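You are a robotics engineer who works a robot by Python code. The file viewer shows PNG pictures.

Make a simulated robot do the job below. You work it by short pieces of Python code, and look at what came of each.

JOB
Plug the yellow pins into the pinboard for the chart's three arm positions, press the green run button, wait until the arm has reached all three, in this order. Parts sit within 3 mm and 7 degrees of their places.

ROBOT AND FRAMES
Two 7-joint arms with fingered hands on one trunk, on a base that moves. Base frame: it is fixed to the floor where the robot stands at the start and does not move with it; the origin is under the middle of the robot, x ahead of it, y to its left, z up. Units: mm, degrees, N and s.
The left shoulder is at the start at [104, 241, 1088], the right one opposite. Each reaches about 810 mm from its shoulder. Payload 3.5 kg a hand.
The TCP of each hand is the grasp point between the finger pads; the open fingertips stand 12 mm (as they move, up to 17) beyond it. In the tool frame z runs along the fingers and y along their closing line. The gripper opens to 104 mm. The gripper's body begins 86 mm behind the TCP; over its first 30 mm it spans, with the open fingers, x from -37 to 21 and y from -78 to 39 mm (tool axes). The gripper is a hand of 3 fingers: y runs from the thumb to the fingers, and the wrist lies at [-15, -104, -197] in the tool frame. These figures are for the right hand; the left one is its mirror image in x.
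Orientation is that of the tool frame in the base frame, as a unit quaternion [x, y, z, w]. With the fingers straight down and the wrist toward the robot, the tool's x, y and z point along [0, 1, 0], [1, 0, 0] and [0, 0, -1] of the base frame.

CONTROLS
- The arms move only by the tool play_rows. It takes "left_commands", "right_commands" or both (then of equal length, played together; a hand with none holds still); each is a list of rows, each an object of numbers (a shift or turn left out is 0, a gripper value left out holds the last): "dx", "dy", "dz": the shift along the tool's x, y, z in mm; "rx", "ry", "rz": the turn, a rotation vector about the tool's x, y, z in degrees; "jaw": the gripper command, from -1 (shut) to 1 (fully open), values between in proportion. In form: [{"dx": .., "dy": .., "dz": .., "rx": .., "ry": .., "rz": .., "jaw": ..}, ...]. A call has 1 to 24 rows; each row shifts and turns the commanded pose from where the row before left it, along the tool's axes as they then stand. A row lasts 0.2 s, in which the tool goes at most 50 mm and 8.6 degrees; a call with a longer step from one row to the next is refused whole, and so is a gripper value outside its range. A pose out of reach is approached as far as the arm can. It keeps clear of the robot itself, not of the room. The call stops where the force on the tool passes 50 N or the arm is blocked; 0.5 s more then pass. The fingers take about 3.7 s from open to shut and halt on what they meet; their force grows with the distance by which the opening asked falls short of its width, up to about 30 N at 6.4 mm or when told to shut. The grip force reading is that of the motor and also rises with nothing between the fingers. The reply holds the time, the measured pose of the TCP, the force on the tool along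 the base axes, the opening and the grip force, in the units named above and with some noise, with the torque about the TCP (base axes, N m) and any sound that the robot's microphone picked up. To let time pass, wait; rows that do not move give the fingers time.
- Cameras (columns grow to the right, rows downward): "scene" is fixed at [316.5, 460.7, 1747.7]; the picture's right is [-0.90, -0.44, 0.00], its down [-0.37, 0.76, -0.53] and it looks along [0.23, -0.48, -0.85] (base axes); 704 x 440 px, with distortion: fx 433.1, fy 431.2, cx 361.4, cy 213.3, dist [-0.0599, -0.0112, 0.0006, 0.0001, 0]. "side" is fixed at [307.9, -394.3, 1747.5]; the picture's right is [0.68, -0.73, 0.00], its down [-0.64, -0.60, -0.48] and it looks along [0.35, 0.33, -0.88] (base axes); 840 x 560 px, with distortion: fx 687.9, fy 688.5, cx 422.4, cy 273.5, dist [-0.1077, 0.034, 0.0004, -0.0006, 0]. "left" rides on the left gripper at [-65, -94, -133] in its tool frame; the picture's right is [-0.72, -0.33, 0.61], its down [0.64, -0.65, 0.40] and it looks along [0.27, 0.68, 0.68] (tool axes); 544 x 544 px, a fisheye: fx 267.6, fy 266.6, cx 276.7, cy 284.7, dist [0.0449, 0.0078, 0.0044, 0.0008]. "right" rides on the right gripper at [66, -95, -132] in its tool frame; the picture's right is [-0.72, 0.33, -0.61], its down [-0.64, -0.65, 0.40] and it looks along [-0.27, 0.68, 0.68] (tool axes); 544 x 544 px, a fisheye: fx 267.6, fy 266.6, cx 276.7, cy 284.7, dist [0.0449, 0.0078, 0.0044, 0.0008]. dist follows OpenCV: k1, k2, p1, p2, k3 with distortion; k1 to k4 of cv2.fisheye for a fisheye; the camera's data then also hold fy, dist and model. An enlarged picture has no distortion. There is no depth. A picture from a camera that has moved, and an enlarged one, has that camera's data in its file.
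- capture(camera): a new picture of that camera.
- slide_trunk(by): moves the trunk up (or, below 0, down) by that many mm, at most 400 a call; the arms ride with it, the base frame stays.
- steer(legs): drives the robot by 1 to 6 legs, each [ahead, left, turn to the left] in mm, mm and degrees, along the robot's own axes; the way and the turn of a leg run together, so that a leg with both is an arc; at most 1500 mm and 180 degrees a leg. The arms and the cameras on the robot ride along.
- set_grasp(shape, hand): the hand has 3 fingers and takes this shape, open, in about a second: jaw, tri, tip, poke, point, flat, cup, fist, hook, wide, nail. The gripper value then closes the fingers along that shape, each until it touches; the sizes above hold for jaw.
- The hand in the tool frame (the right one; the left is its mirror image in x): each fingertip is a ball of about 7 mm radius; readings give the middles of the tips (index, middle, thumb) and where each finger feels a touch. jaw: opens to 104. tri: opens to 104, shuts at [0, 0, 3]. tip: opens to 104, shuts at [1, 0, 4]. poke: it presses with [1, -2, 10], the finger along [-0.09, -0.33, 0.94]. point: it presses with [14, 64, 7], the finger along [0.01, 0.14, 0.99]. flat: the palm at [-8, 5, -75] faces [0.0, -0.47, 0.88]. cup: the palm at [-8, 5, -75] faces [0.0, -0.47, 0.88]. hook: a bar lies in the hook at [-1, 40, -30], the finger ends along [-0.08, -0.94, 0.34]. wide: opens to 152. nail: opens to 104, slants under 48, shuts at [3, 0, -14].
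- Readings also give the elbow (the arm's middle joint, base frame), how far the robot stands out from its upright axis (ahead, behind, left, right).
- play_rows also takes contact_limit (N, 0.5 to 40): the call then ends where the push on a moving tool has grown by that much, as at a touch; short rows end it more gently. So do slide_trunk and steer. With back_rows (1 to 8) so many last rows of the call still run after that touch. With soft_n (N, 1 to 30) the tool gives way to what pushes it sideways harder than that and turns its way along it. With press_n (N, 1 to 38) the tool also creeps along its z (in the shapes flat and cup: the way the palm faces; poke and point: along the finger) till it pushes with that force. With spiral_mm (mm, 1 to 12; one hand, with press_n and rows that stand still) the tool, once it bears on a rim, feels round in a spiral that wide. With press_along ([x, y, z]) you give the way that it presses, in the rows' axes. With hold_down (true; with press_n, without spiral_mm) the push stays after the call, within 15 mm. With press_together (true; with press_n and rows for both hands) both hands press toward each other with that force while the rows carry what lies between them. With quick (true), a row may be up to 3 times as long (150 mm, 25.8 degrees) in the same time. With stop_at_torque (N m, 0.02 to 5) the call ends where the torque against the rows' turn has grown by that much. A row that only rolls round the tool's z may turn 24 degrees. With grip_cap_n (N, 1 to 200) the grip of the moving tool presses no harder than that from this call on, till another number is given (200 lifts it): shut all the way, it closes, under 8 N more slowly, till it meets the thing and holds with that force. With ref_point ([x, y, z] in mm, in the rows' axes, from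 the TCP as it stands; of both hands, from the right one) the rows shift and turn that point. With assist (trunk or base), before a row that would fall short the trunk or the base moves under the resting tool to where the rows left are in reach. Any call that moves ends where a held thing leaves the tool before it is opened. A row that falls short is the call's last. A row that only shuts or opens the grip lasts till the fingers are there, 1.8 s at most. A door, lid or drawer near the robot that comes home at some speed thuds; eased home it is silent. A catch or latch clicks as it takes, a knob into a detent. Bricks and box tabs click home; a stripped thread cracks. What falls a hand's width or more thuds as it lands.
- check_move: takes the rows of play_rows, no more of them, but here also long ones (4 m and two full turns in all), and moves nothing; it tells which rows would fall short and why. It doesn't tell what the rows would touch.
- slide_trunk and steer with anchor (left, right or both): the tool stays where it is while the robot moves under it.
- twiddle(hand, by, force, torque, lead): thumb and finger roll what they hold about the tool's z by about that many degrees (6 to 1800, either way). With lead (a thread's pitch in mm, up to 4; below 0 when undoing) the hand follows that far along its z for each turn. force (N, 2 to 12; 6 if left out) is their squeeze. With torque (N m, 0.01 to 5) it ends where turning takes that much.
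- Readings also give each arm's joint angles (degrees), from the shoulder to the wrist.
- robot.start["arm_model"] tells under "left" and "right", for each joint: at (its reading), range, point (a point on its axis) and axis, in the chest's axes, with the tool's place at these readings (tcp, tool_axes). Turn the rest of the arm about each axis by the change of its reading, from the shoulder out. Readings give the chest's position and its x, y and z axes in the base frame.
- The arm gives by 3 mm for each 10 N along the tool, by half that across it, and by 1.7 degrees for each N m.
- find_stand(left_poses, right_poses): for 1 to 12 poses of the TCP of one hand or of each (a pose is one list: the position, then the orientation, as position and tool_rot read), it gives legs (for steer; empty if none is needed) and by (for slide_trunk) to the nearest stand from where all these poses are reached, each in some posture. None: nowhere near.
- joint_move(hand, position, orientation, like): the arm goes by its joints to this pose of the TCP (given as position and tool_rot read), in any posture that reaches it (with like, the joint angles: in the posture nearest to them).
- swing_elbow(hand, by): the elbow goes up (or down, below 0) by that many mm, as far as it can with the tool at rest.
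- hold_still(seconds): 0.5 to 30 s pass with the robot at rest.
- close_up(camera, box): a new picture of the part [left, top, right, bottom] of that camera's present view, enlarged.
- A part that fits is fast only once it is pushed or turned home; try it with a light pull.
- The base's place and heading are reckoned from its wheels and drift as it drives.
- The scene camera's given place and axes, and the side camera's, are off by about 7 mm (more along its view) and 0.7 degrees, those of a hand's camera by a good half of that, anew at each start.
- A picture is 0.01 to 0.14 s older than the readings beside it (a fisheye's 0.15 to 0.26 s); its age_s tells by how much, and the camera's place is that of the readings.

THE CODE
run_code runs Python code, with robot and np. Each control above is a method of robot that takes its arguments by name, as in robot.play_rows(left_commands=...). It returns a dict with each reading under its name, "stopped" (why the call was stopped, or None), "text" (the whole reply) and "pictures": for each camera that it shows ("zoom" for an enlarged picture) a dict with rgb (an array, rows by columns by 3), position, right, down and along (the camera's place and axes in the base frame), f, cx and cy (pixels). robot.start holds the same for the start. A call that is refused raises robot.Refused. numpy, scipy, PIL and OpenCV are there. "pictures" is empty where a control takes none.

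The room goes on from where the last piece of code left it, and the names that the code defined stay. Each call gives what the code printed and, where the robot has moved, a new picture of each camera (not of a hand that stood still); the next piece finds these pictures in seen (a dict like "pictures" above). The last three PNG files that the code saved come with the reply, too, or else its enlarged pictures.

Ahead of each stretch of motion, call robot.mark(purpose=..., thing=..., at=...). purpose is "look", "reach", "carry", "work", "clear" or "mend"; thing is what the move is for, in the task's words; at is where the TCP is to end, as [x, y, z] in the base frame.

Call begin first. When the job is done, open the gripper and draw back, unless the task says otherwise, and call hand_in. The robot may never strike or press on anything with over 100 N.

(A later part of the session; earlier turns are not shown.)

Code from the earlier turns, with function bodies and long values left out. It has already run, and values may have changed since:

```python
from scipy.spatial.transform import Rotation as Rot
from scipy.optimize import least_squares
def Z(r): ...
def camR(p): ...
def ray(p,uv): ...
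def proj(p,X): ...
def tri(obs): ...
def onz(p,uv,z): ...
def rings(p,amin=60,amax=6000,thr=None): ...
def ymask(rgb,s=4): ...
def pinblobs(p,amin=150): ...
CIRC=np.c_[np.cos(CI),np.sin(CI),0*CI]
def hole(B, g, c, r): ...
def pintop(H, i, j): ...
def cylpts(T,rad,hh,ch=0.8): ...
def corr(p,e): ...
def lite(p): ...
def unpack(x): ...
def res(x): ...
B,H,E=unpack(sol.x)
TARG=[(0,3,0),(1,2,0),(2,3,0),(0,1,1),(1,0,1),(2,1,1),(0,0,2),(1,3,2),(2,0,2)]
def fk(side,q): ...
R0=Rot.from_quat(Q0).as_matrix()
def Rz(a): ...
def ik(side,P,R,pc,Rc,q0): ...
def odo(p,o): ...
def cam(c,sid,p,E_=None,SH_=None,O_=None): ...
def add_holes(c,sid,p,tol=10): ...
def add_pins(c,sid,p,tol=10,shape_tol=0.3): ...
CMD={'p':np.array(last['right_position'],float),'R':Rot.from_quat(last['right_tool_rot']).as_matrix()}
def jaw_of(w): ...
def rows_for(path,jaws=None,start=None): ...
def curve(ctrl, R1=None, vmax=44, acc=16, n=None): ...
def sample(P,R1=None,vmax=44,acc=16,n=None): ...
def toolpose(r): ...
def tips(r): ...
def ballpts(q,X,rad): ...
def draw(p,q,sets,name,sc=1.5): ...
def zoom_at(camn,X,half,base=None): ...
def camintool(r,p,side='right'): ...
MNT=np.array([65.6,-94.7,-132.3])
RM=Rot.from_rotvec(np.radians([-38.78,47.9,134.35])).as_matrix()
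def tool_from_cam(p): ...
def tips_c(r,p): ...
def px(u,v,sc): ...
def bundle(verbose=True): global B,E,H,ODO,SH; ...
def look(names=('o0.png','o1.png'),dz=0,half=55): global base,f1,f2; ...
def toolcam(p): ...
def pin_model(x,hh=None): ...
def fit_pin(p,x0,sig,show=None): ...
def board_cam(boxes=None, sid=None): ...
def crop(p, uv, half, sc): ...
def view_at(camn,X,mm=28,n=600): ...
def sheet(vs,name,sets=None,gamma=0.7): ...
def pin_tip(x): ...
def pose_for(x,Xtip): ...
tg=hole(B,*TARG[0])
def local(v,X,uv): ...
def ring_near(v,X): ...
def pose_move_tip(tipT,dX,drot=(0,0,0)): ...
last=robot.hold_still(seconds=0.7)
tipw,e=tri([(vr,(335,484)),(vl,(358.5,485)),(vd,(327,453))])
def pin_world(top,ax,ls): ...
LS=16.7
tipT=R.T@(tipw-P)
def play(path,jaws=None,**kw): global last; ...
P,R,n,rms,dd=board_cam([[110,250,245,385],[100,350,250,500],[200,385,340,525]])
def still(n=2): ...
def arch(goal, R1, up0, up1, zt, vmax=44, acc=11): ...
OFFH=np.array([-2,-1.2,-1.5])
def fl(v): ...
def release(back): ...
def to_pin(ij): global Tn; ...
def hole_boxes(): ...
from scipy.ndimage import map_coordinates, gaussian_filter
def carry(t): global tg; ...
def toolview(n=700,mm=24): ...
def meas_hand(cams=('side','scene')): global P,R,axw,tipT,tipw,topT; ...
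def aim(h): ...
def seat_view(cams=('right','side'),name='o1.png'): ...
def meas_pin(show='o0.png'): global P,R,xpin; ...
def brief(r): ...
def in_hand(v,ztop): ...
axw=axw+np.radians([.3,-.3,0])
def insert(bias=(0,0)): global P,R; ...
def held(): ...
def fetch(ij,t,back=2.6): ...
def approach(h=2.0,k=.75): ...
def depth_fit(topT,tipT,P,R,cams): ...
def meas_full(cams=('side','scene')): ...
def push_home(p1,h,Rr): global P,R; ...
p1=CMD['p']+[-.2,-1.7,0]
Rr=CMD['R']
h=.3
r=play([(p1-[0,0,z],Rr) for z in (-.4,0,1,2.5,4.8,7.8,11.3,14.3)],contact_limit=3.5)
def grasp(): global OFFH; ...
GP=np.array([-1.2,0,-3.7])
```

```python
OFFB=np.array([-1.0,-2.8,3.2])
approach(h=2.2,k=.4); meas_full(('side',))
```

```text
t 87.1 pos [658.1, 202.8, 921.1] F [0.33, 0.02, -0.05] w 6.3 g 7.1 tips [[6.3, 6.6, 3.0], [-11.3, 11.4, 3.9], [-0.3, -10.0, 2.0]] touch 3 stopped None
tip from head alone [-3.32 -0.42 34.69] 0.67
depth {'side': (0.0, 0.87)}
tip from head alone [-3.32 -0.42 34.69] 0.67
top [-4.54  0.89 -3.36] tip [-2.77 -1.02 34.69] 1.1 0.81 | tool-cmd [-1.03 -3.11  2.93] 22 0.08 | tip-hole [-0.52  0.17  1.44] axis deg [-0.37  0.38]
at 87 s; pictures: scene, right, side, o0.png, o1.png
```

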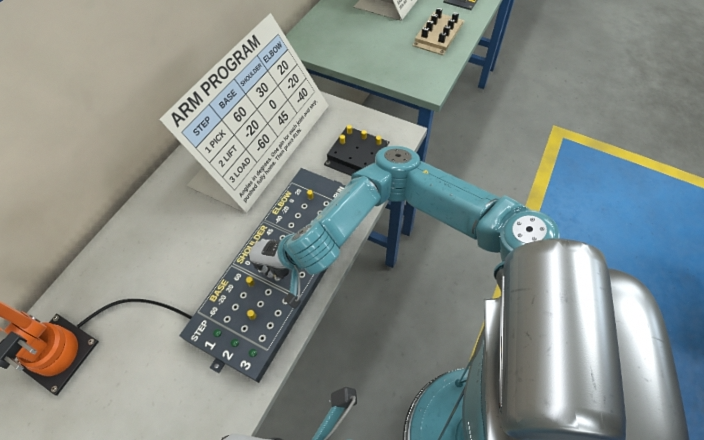

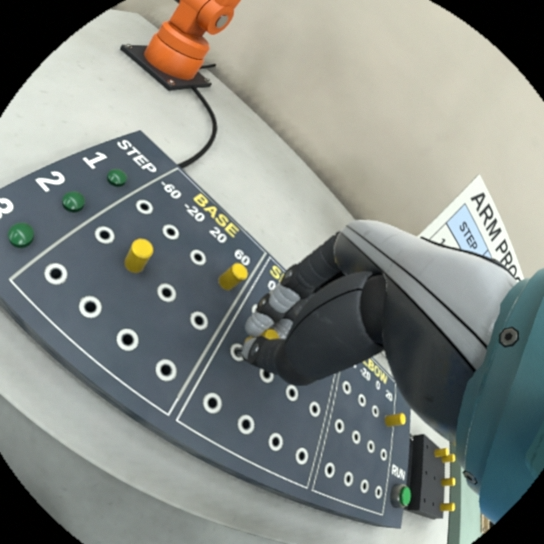

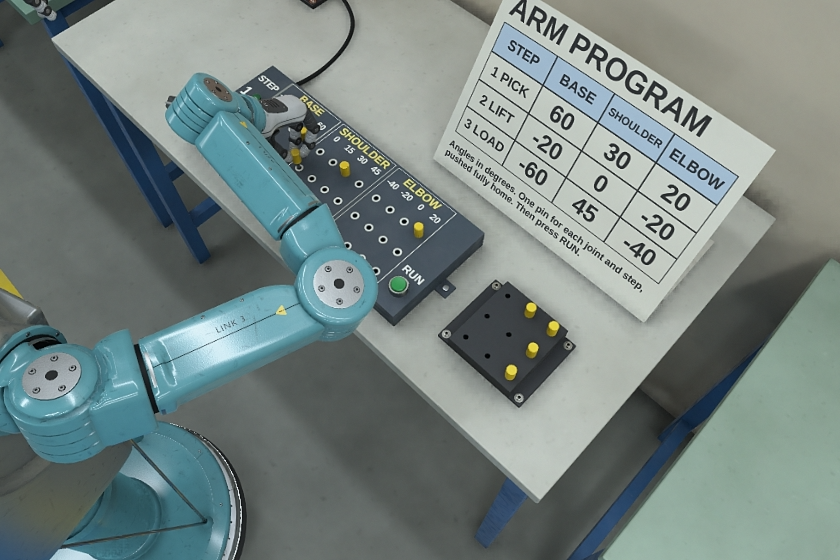

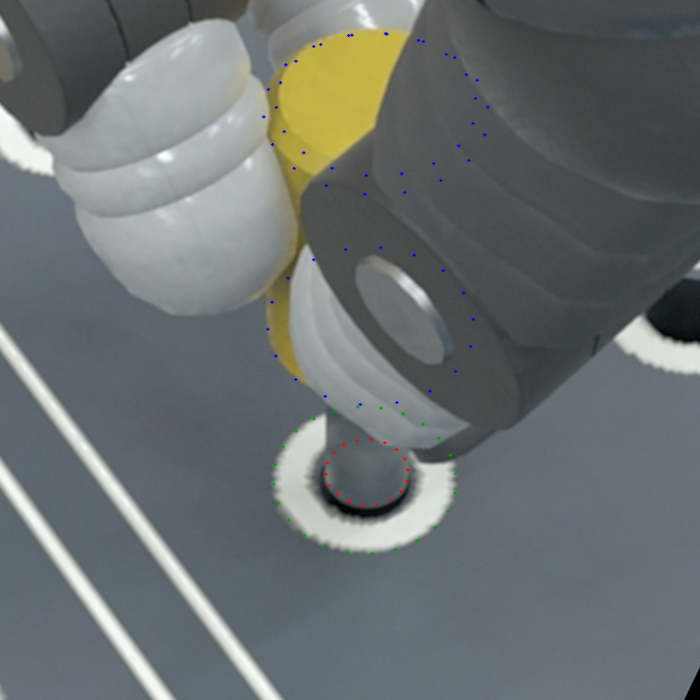

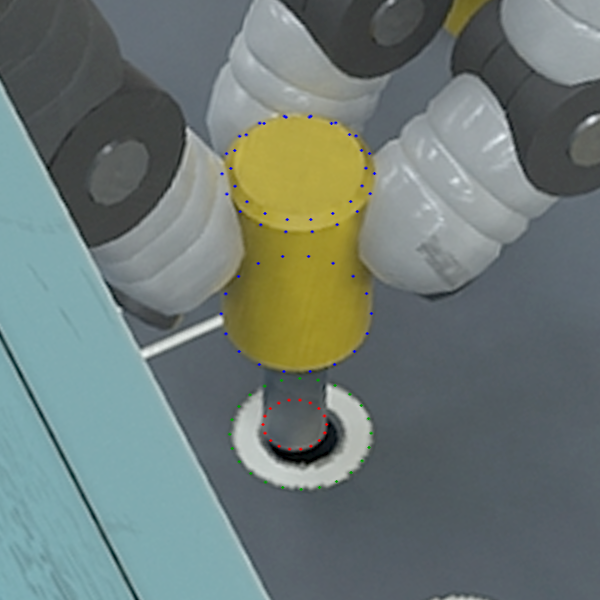

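```python
def seated():
    d=P+R@tipT-tg; F=last.get('right_mean force',last['right_wrist_force'])
    return d[2]<-16.8 and np.abs(d[:2]).max()<1.5 and (2<F[2]<10 or last['stopped'])
ok=insert((-.2,0)); seat_view(('right','side'),'o2.png'); assert ok and seated()
OFFB=np.array([-1.4,-2.6,2.8]); GP=np.array([-.8,0,-3.7]); HT=8
fetch((1,0),TARG[5]); meas_full()
```

```text
t 88.9 pos [657.7, 203.8, 904.7] F [0.1, 0.0, -0.7] w 4.7 g 7.2 tips [[5.7, 6.1, 4.2], [-11.3, 11.4, 3.9], [0.1, -10.0, 3.2]] touch 3 stopped None
t 90.6 pos [657.4, 203.4, 901.7] F [-0.52, 0.11, 6.43] w 5.5 g 10.0 tips [[6.5, 6.2, 2.2], [-11.5, 10.8, 3.8], [0.4, -10.1, 2.5]] touch 3 stopped stopped in row 6 (right hand): the force on the tool changed by as much as was asked; the commanded pose now lies on the row's line, as far along as the tool got
    stopped in row 6 (right hand) : the force on the tool changed by as much as was asked; the commanded pose now lies on the row's line, as far along as the tool got
tool-cmd [-0.84 -2.52  2.59] tip-hole [ -0.29   0.16 -17.73]
t 91.9 pos [658.4, 203.5, 902.7] F [0.1, 0.7, -0.6] w 22.9 g 0.0 tips [[5.0, 18.1, 4.3], [-10.8, 18.9, 4.0], [0.2, -19.6, 2.4]] touch 0 stopped None
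t 96.0 pos [713.2, -221.3, 912.7] F [-0.28, 0.31, -0.28] w 23.0 g 0.1 tips [[5.0, 18.1, 4.3], [-11.1, 17.3, 3.4], [0.2, -19.6, 2.4]] touch 0 stopped None
tool-cmd [-3.35 -5.42 -1.37] 3 0.04 rot [ 0.37 -0.19 -0.15] pin expected [ 1.47  0.84 14.46] seen [ 1.1   0.38 14.63] 0.77
t 97.3 pos [714.6, -217.5, 893.4] F [0.1, 0.3, -0.2] w 23.0 g 0.1 tips [[5.0, 18.1, 4.3], [-11.1, 17.3, 3.4], [0.2, -19.6, 2.4]] touch 0 stopped None
tool-cmd [-1.82 -1.57 -1.86] 1 0.0 rot [ 0.36 -0.09 -0.12] pin expected [-2.79 -0.3  -6.11] seen [-0.46 -1.01 -5.73] 0.54
Traceback (most recent call last):
  File "code49", line 7, in <module>
    fetch((1,0),TARG[5]); meas_full()
    ~~~~~^^^^^^^^^^^^^^^
  File "code42", line 10, in fetch
    to_pin(ij); assert not last['stopped']; meas_pin(None); grasp(); assert held()
                                                            ~~~~~^^
  File "code47", line 6, in grasp
    meas_pin(None); OFFH=.4*OFFH+.6*(P-CMD['p'])
    ~~~~~~~~^^^^^^
  File "code38", line 8, in meas_pin
    assert fr>.55 and np.abs(xpin[:3]-x0[:3]).max()<2
           ^^^^^^^^^^^^^^^^^^^^^^^^^^^^^^^^^^^^^^^^^^
AssertionError
at 97 s; pictures: scene, right, side, o2.png
```

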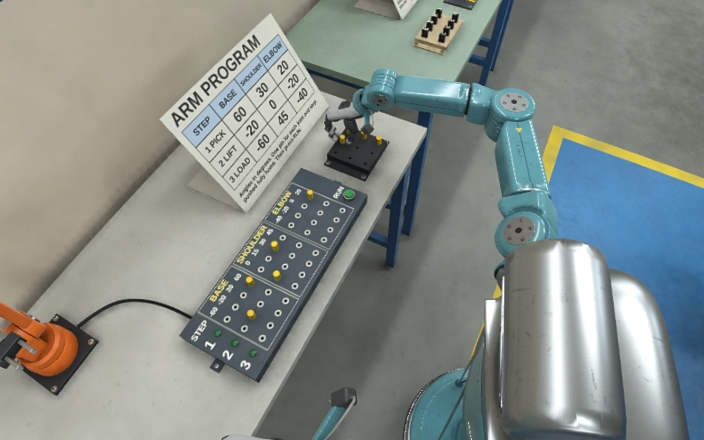

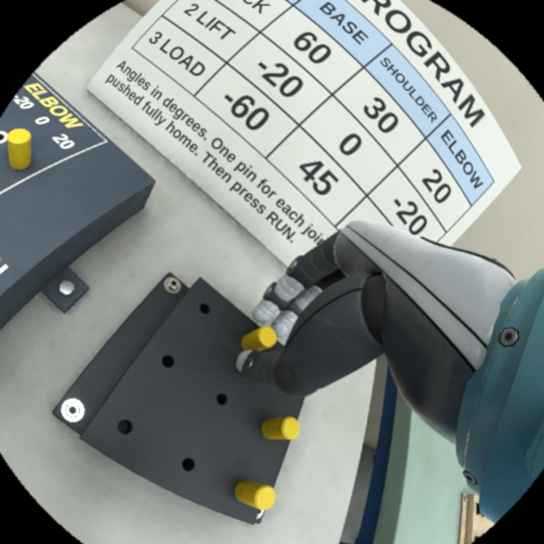

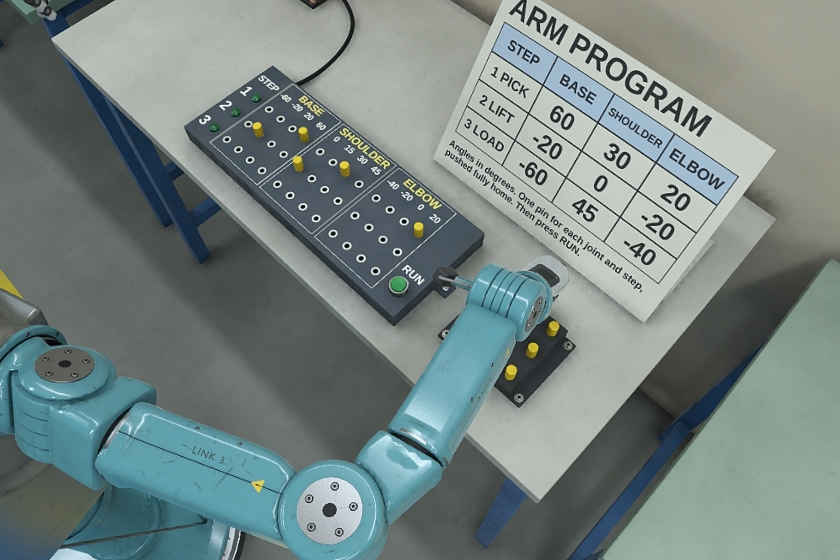

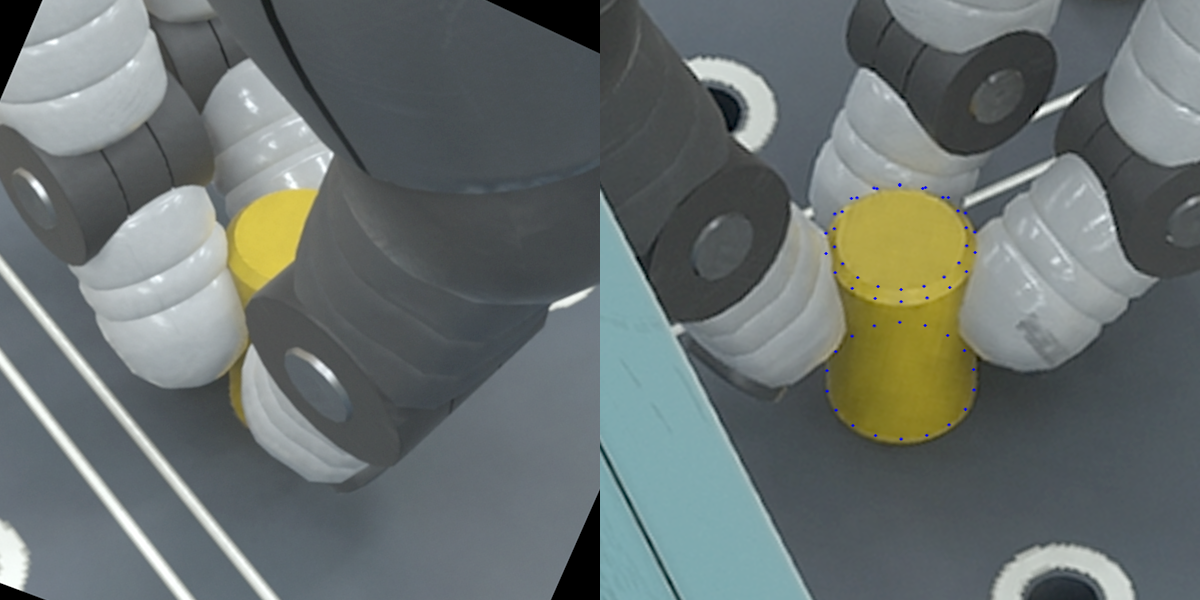

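```python
EMPTY=[(-1,1),(0,1),(1,1),(-1,0),(0,0)]
def holder_cam():
    b=robot.capture(camera='right')['pictures']['right']; obs=[]
    for ij in EMPTY:
        X=pintop(H,*ij)-[0,0,H[7]]; u=proj(cam('right','x',b),X)[0]
        if u.min()<40 or u.max()>504: continue
        f=zoom_at('right',X,40,b); q=cam('right','x',f); g=gaussian_filter(f['rgb'].astype(float).mean(2),1.5)
        def S(Y): uv=proj(q,Y); return map_coordinates(g,[uv[:,1],uv[:,0]],order=1)
        Cc=CIRC[::2]; sc=lambda c:np.mean([np.mean(np.tanh((S(c+Cc*(3.55+w))-S(c+Cc*(3.55-w)))/25)) for w in(.25,.6)])
        c=X
        for st,rd in((.4,4),(.08,.4)):
            gg=np.arange(-rd,rd+1e-6,st); cand=[c+[a,bb,0] for a in gg for bb in gg]; s=[sc(x) for x in cand]; c=cand[int(np.argmax(s))]
        if max(s)>.55: obs.append((lite(f),X,proj(q,c)[0]))
    def res(e): return np.r_[np.concatenate([(proj(corr(f,E['right']+e),X)[0]-uv)/(f['f']/((X-f['position'])@f['along']))/0.1 for f,X,uv in obs]),e/[1.2,1.2,1.2,.1,.1,.1]]
    s=least_squares(res,np.zeros(6)); P,R=tool_from_cam(corr(b,s.x))
    return P,R,len(obs),float(np.sqrt(np.mean(s.fun[:-6]**2))*.1),P-tool_from_cam(b)[0]
def meas_pin(show='o0.png'):
    global xpin,P,R
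    P,R,n,rms,dd=holder_cam(); x0=np.r_[R.T@(Tn-P),0,0]
    xpin,fr=fit_pin(zoom_at('right',Tn-[0,0,8],48),x0,[2,2,.15,.2,.2],show)
    print('tool-cmd',P-CMD['p'],n,round(rms,2),'rot',np.degrees(Rot.from_matrix(R@R0.T).as_rotvec()),'pin expected',x0[:3],'seen',xpin[:3],round(fr,2))
    assert fr>.5 and np.abs(xpin[:3]-x0[:3]).max()<2
meas_pin()
sheet([view_at(c,Tn-[0,0,10],n=600) for c in('right','scene')],'o1.png')
```

```text
tool-cmd [-2.19 -3.23  0.91] 5 0.04 rot [ 0.3  -0.1  -0.08] pin expected [-1.16  0.06 -3.33] seen [-1.6   0.84 -3.26] 0.83
at 97 s; pictures: o0.png, o1.png
```

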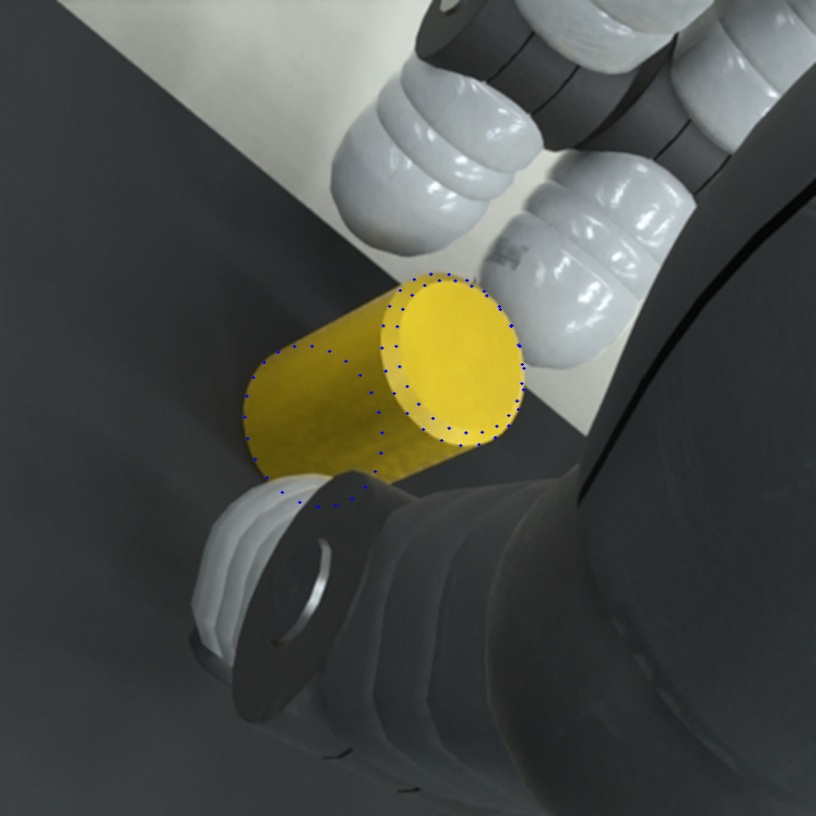

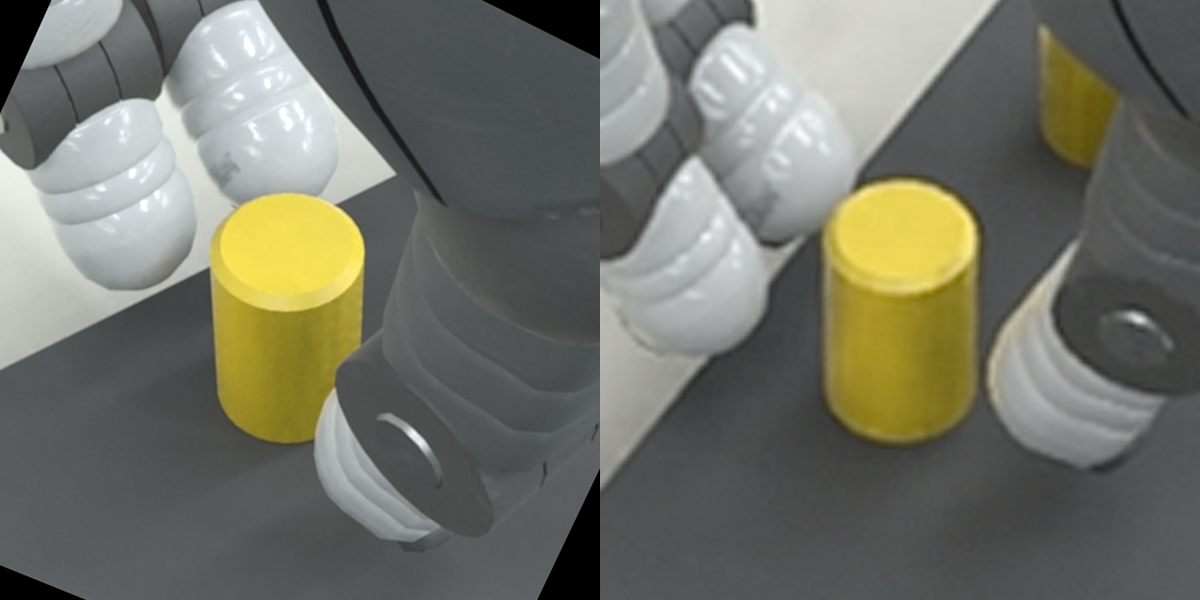

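```python
OFFH=P-CMD['p']; OFFB=np.array([-1.4,-2.4,.6])
play([(CMD['p'],CMD['R'])],-1,grip_cap_n=10); assert held()
carry(TARG[5]); EMPTY.append((1,0)); assert held(); meas_full()
```

```text
t 98.8 pos [714.7, -217.5, 893.6] F [0.11, 0.05, 0.03] w 8.3 g 6.8 tips [[5.7, 8.8, 3.8], [-11.3, 7.5, 4.2], [0.5, -12.1, 1.2]] touch 3 stopped None
t 102.2 pos [655.3, 41.7, 927.4] F [0.31, -0.06, -0.86] w 7.8 g 10.0 tips [[6.4, 8.4, 3.0], [-11.3, 7.5, 4.2], [0.5, -12.1, 1.2]] touch 3 stopped None
tip from head alone [-3.02  0.01 34.78] 0.91
depth {'side': (-2.1, 0.76), 'scene': (-3.7, 0.61)}
tip from head alone [-2.48 -0.95 32.68] 0.91
top [-2.76 -0.48 -5.36] tip [-2.13 -1.25 32.68] 1.05 0.9 | tool-cmd [-1.04 -2.56  0.18] 20 0.09 | tip-hole [-1.95 -0.43  9.67] axis deg [-1.54  1.42]
at 102 s; pictures: scene, right, side, o0.png, o1.png
```

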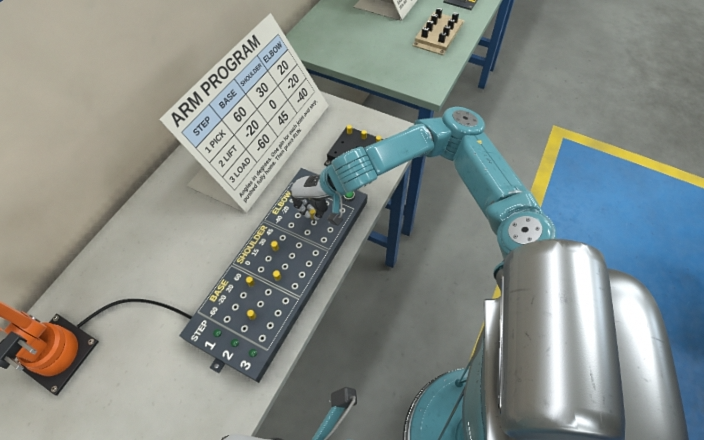

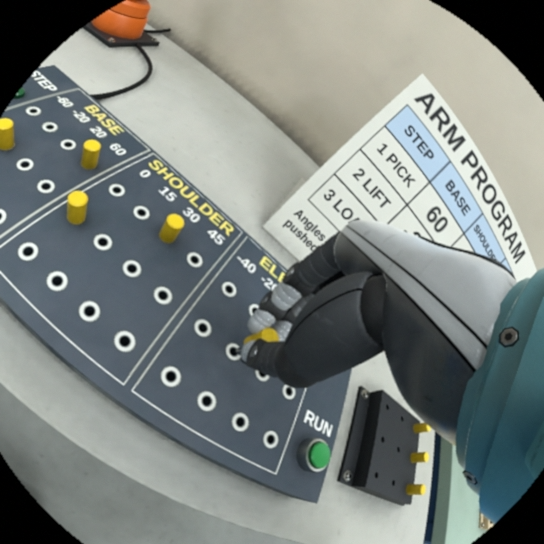

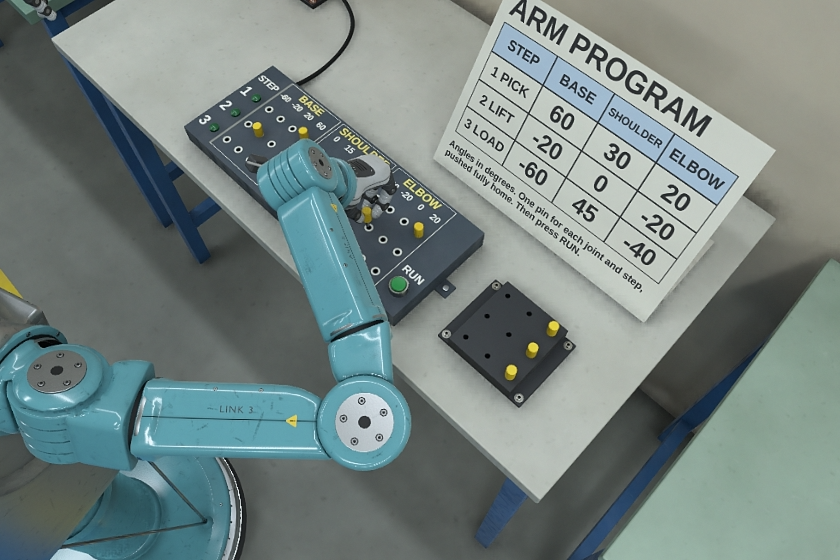

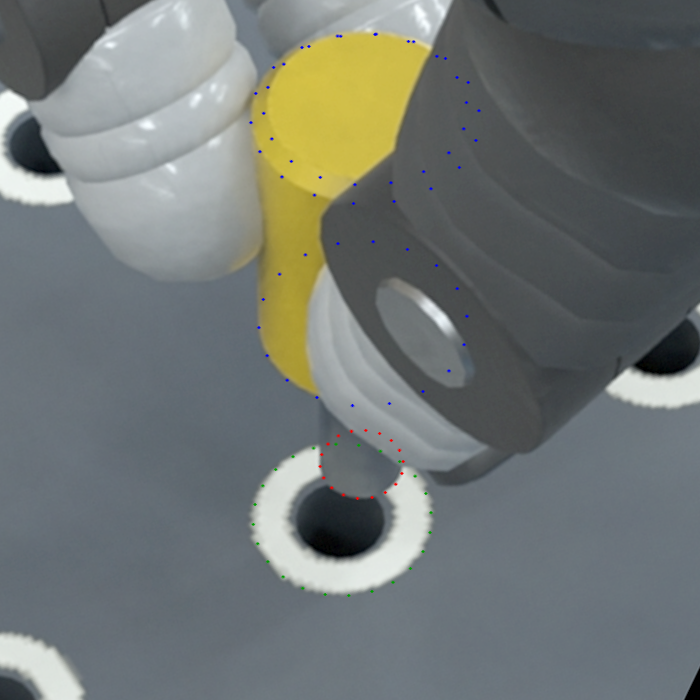

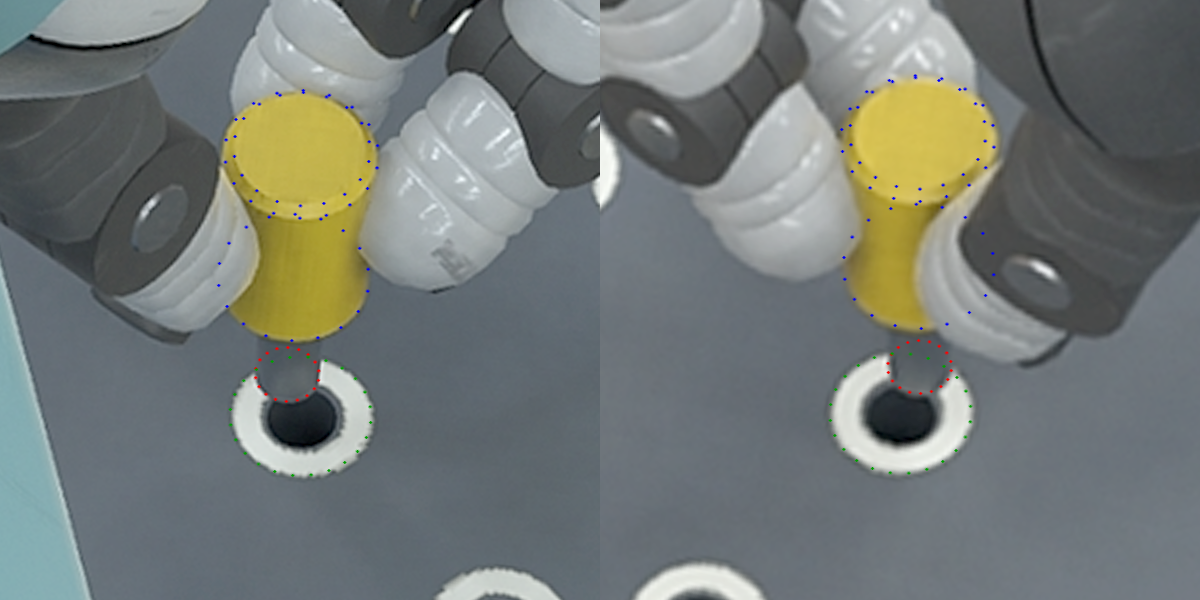

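```python
def plug(k=.4):
    approach(h=2.2,k=k); meas_full(('side',))
    e=(tipw-tg); assert np.abs(e[:2]).max()<2.3 and e[2]>.7 and np.degrees(np.abs(axw[:2])).max()<2
    ok=insert(tuple(.3*e[:2])); seat_view(('right','side'),'o2.png'); assert ok and seated()
plug()
```

```text
t 103.3 pos [657.5, 41.9, 920.4] F [0.18, 0.22, -0.22] w 7.8 g 10.4 tips [[6.4, 8.4, 3.0], [-11.3, 7.5, 4.2], [0.5, -12.1, 1.2]] touch 3 stopped None
tip from head alone [-2.48 -0.95 32.68] 0.91
depth {'side': (0.1, 0.84)}
tip from head alone [-2.53 -0.81 32.78] 0.9
top [-2.81 -0.43 -5.26] tip [-2.18 -1.16 32.78] 1.11 0.9 | tool-cmd [-0.28 -2.86  0.47] 18 0.13 | tip-hole [ 1.04 -0.41  2.21] axis deg [ 0.13 -0.  ]
t 105.4 pos [657.4, 42.3, 903.6] F [-0.2, -0.5, -1.0] w 8.6 g 10.1 tips [[6.4, 8.4, 3.0], [-11.3, 7.5, 4.2], [-1.0, -12.3, 1.9]] touch 3 stopped None
t 106.8 pos [657.6, 43.8, 899.0] F [0.0, -0.49, 4.24] w 8.7 g 10.0 tips [[5.8, 7.6, 2.6], [-9.9, 9.2, 4.1], [-1.0, -12.3, 1.9]] touch 3 stopped None
tool-cmd [-0.26 -2.26  3.68] tip-hole [  0.4    0.47 -17.78]
at 107 s; pictures: scene, right, side, o0.png, o1.png, o2.png
```

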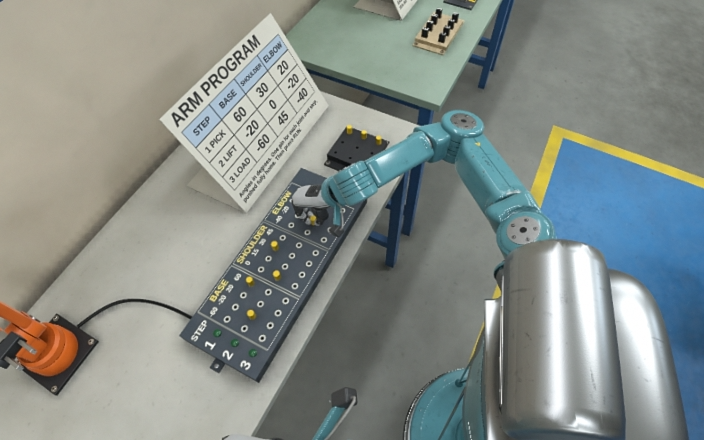

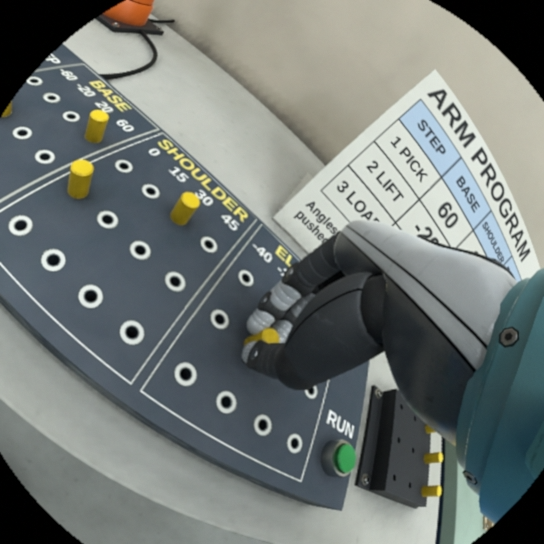

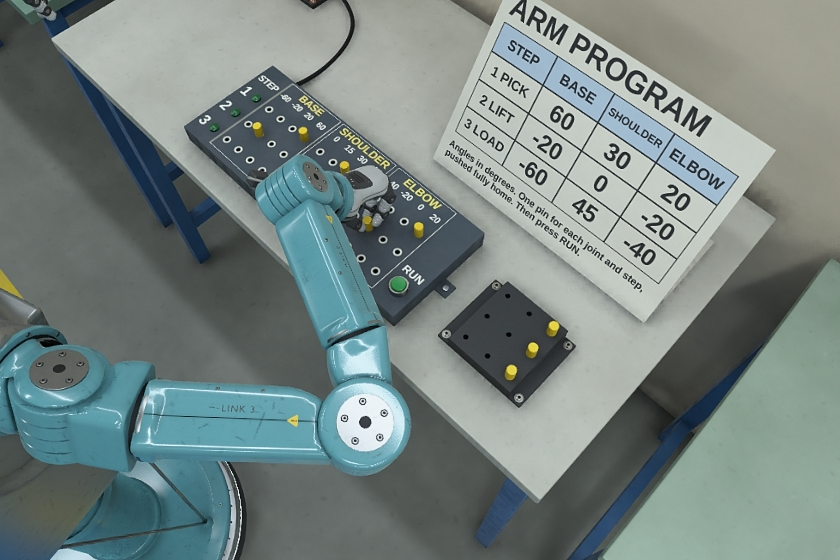

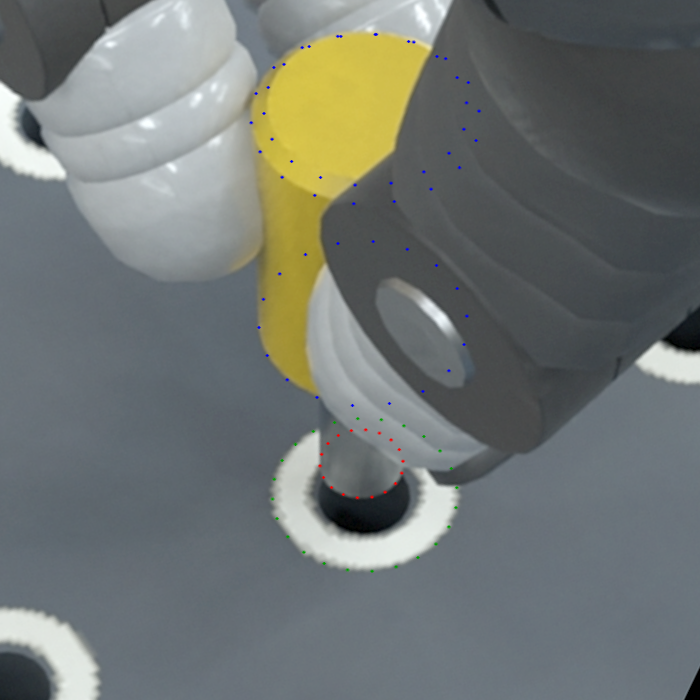

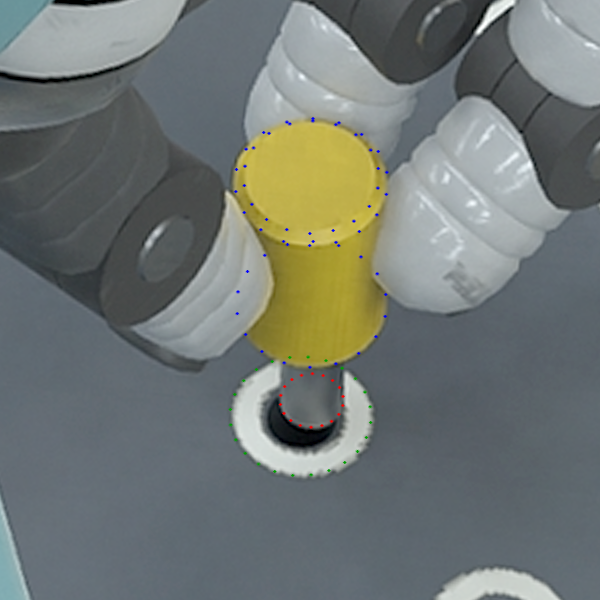

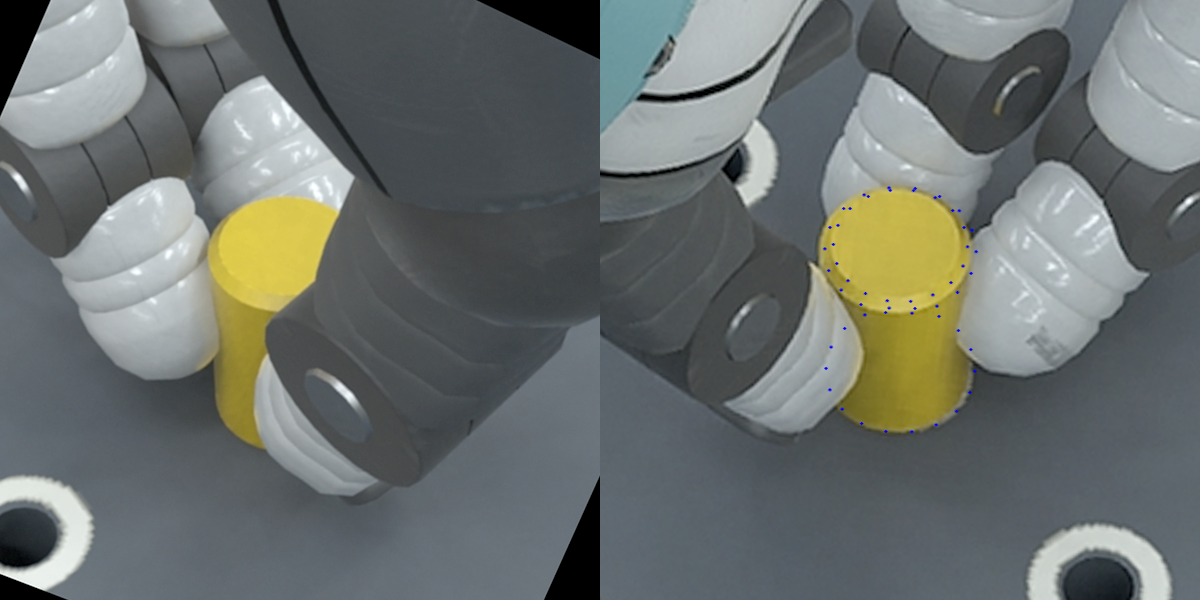

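```python
GP=np.array([-1.2,.4,-3.0]); OFFH=np.array([-1.6,-3.0,.7]); OFFB=np.array([0,-3.0,.7])
fetch((-1,-1),TARG[6]); EMPTY.append((-1,-1)); meas_full(('side','left'))
```

```text
t 108.5 pos [655.0, 44.3, 899.0] F [0.5, 0.3, -0.4] w 21.8 g 0.1 tips [[5.7, 18.2, 3.8], [-11.8, 18.6, 4.0], [-0.3, -19.8, 2.8]] touch 0 stopped None
t 111.9 pos [625.0, -256.6, 915.1] F [-0.02, -0.11, 0.17] w 22.6 g 0.1 tips [[5.7, 18.2, 3.8], [-11.8, 18.6, 4.0], [-0.3, -19.8, 2.8]] touch 0 stopped None
tool-cmd [-2.74 -1.79 -0.57] 6 0.04 rot [ 0.56  0.26 -0.06] pin expected [-2.58  1.62 17.7 ] seen [-3.05  2.28 17.65] 0.69
t 113.4 pos [623.8, -258.6, 895.0] F [-0.4, 0.9, 0.1] w 22.6 g 0.0 tips [[5.7, 18.2, 3.8], [-11.8, 18.6, 4.0], [-0.3, -19.8, 2.8]] touch 0 stopped None
tool-cmd [-2.61 -1.98  0.64] 6 0.05 rot [ 0.53  0.23 -0.06] pin expected [-0.32  0.47 -2.58] seen [-0.76  1.2  -2.58] 0.84
t 114.9 pos [624.1, -258.3, 895.0] F [0.58, 0.04, 0.07] w 4.9 g 7.6 tips [[6.2, 7.4, 6.2], [-11.4, 9.0, 4.0], [0.1, -11.6, 2.5]] touch 3 stopped None
t 119.8 pos [614.1, 329.3, 932.2] F [0.14, 0.08, -0.68] w 2.8 g 9.8 tips [[6.2, 7.4, 6.2], [-11.0, 7.9, 2.7], [0.1, -11.6, 2.5]] touch 3 stopped None
tip from head alone [-3.11 -0.32 35.47] 0.97
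depth {'side': (-4.0, 0.0)}
tip from head alone [-3.11 -0.32 35.47] 0.97
top [-2.74 -0.05 -2.58] tip [-3.36  0.13 35.47] 1.0 0.87 | tool-cmd [-0.46 -2.19  4.39] 21 0.06 | tip-hole [-1.48 -1.56 11.67] axis deg [ 0.37 -0.57]
at 120 s; pictures: scene, right, side, o0.png, o1.png
```

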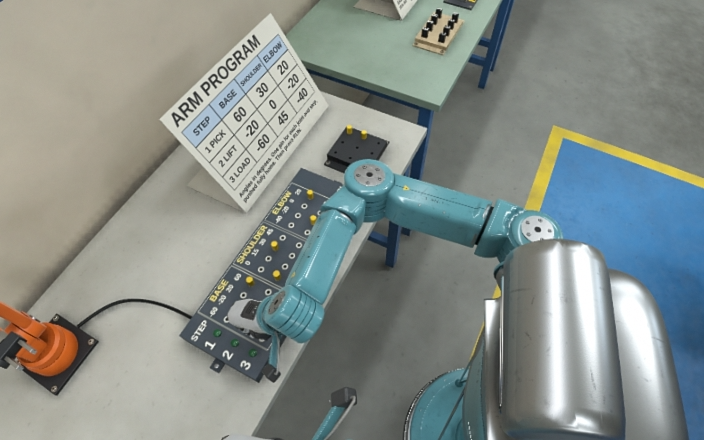

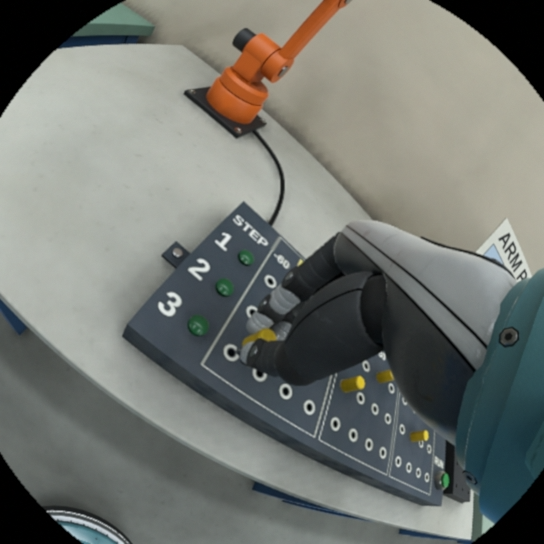

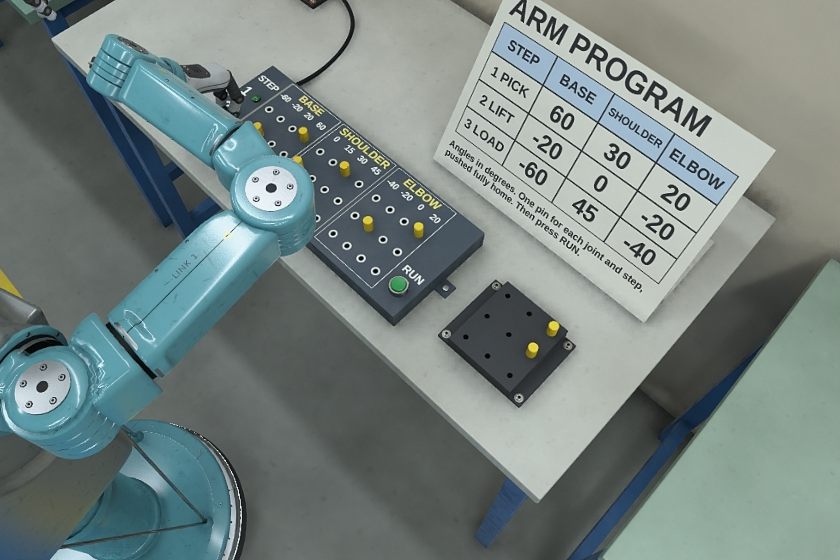

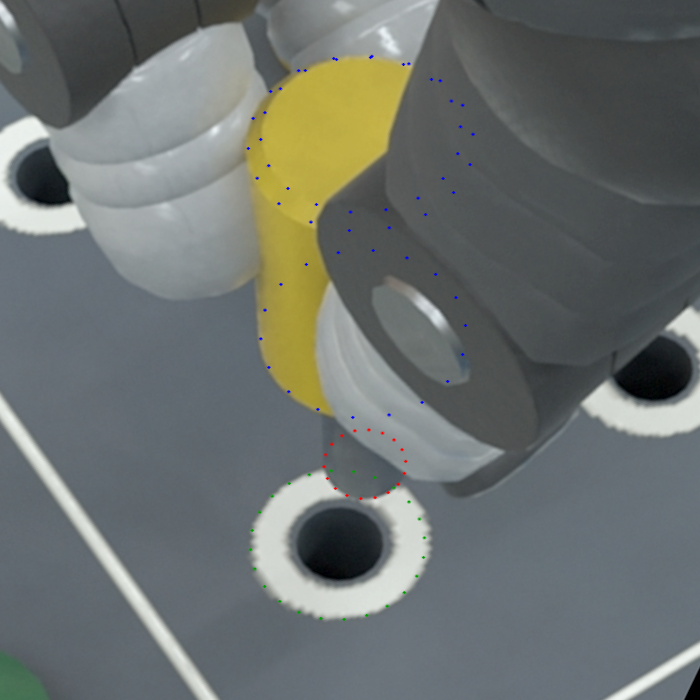

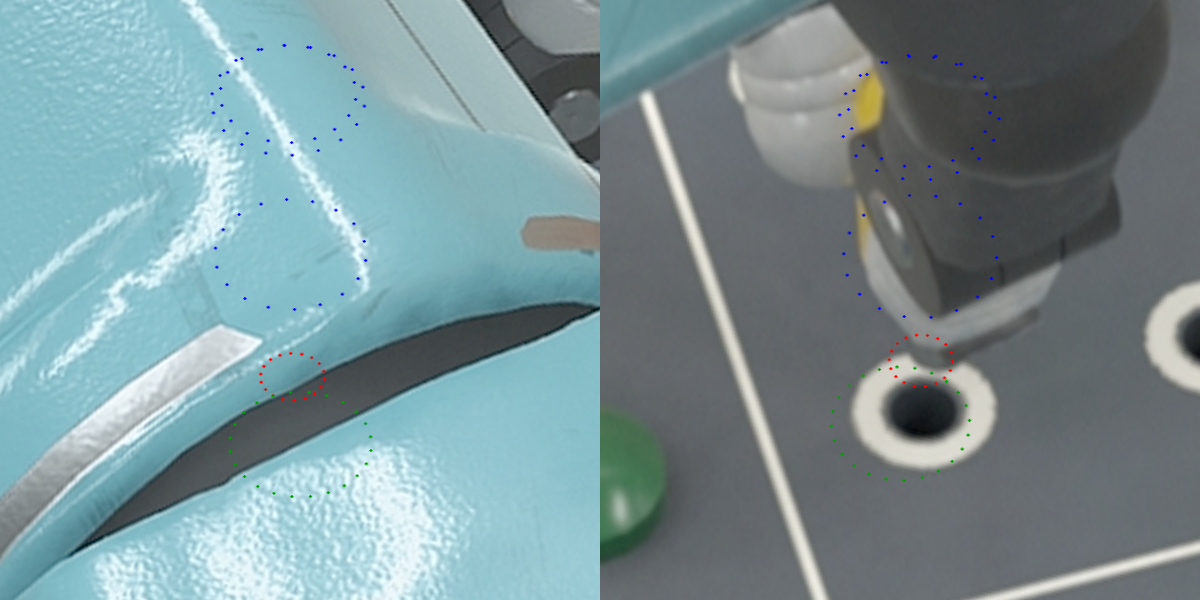

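```python
xpin[2]=-3.6; meas_hand(None)
OFFB=np.array([-.5,-2.4,3.5])
approach(h=2.2,k=.5); meas_hand(('left','scene'))
```

```text
tip from head alone [-2.88 -0.8  34.44] 0.97
top [-2.23 -0.81 -3.6 ] tip [-2.98 -0.4  34.44] 1.02 0.88 | tool-cmd [-0.47 -2.18  4.4 ] 21 0.06 | tip-hole [-2.01 -1.18 12.7 ] axis deg [ 0.71 -0.76]
t 121.1 pos [618.6, 329.7, 922.1] F [-0.15, -0.29, -0.1] w 2.8 g 9.9 tips [[6.2, 7.4, 6.2], [-11.5, 7.7, 4.0], [-1.1, -12.2, 2.5]] touch 3 stopped None
tip from head alone [-2.75 -0.88 34.44] 0.96
top [-2.29 -0.7  -3.6 ] tip [-2.7  -0.68 34.44] 1.12 0.89 | tool-cmd [ 0.51 -2.95  2.88] 27 0.11 | tip-hole [ 0.62 -0.53  1.15] axis deg [-0.74  0.25]
at 121 s; pictures: scene, right, side, o0.png, o1.png
```

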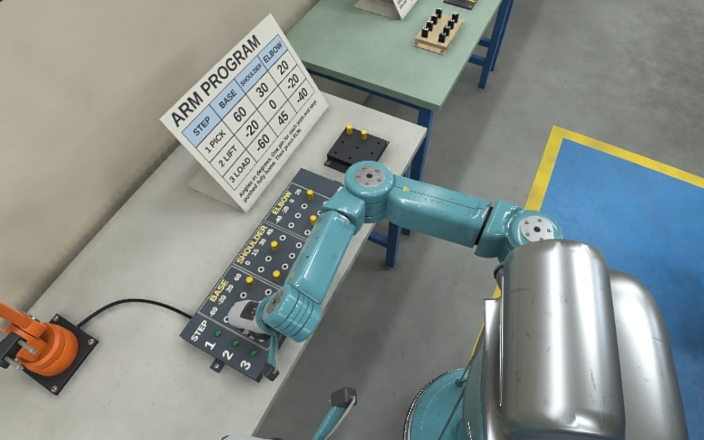

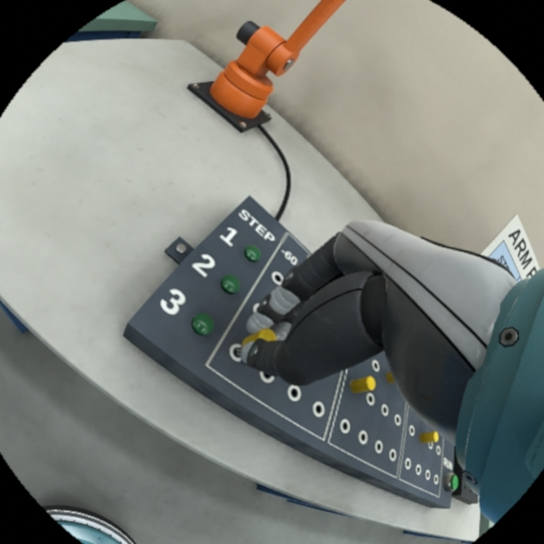

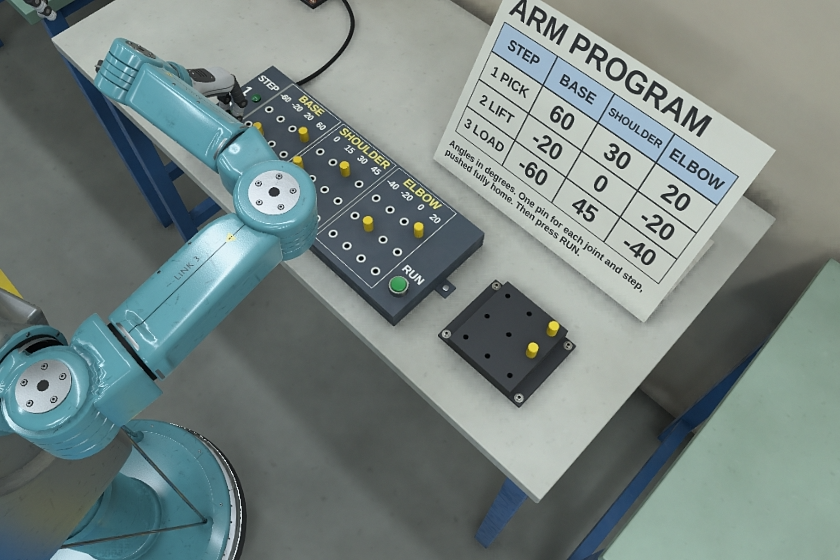

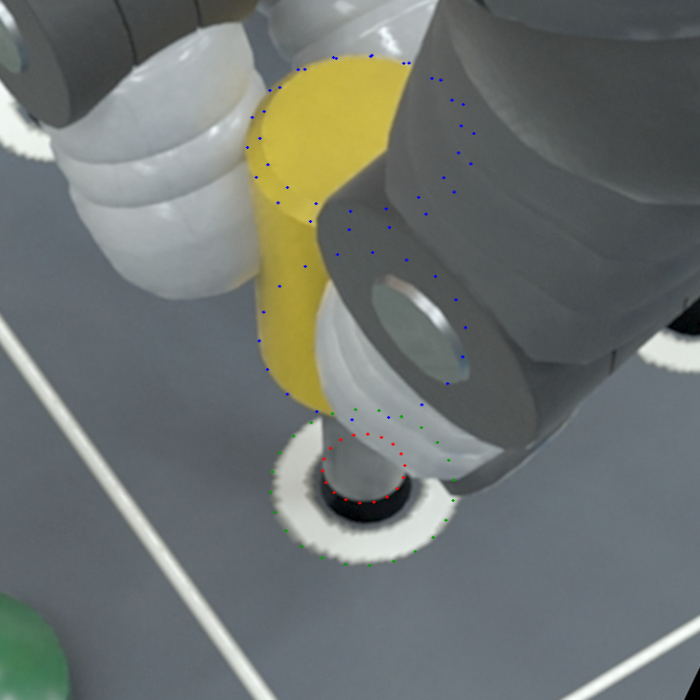

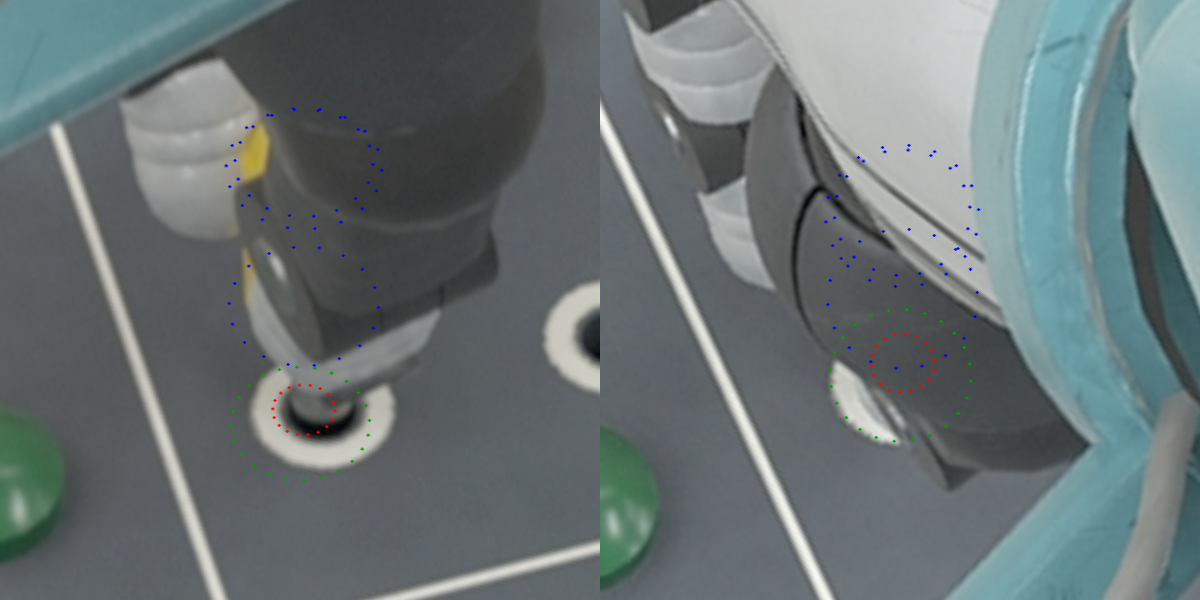

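```python
e=tipw-tg; ok=insert(tuple(.4*e[:2])); seat_view(('right','left'),'o2.png'); print(ok, ok and seated())
```

```text
t 123.0 pos [618.3, 330.1, 907.1] F [0.1, 0.4, 0.1] w 3.3 g 10.2 tips [[4.9, 8.0, 5.3], [-11.5, 7.7, 4.0], [-1.1, -12.2, 2.5]] touch 3 stopped None
t 124.3 pos [617.2, 329.7, 901.8] F [-1.2, -1.04, 4.12] w 3.3 g 10.3 tips [[4.9, 8.0, 5.3], [-11.5, 7.7, 4.0], [-1.1, -12.2, 2.5]] touch 3 stopped None
tool-cmd [ 0.78 -2.76  5.41] tip-hole [  0.6   -0.01 -18.47]
True True
at 124 s; pictures: scene, right, side, o2.png
```

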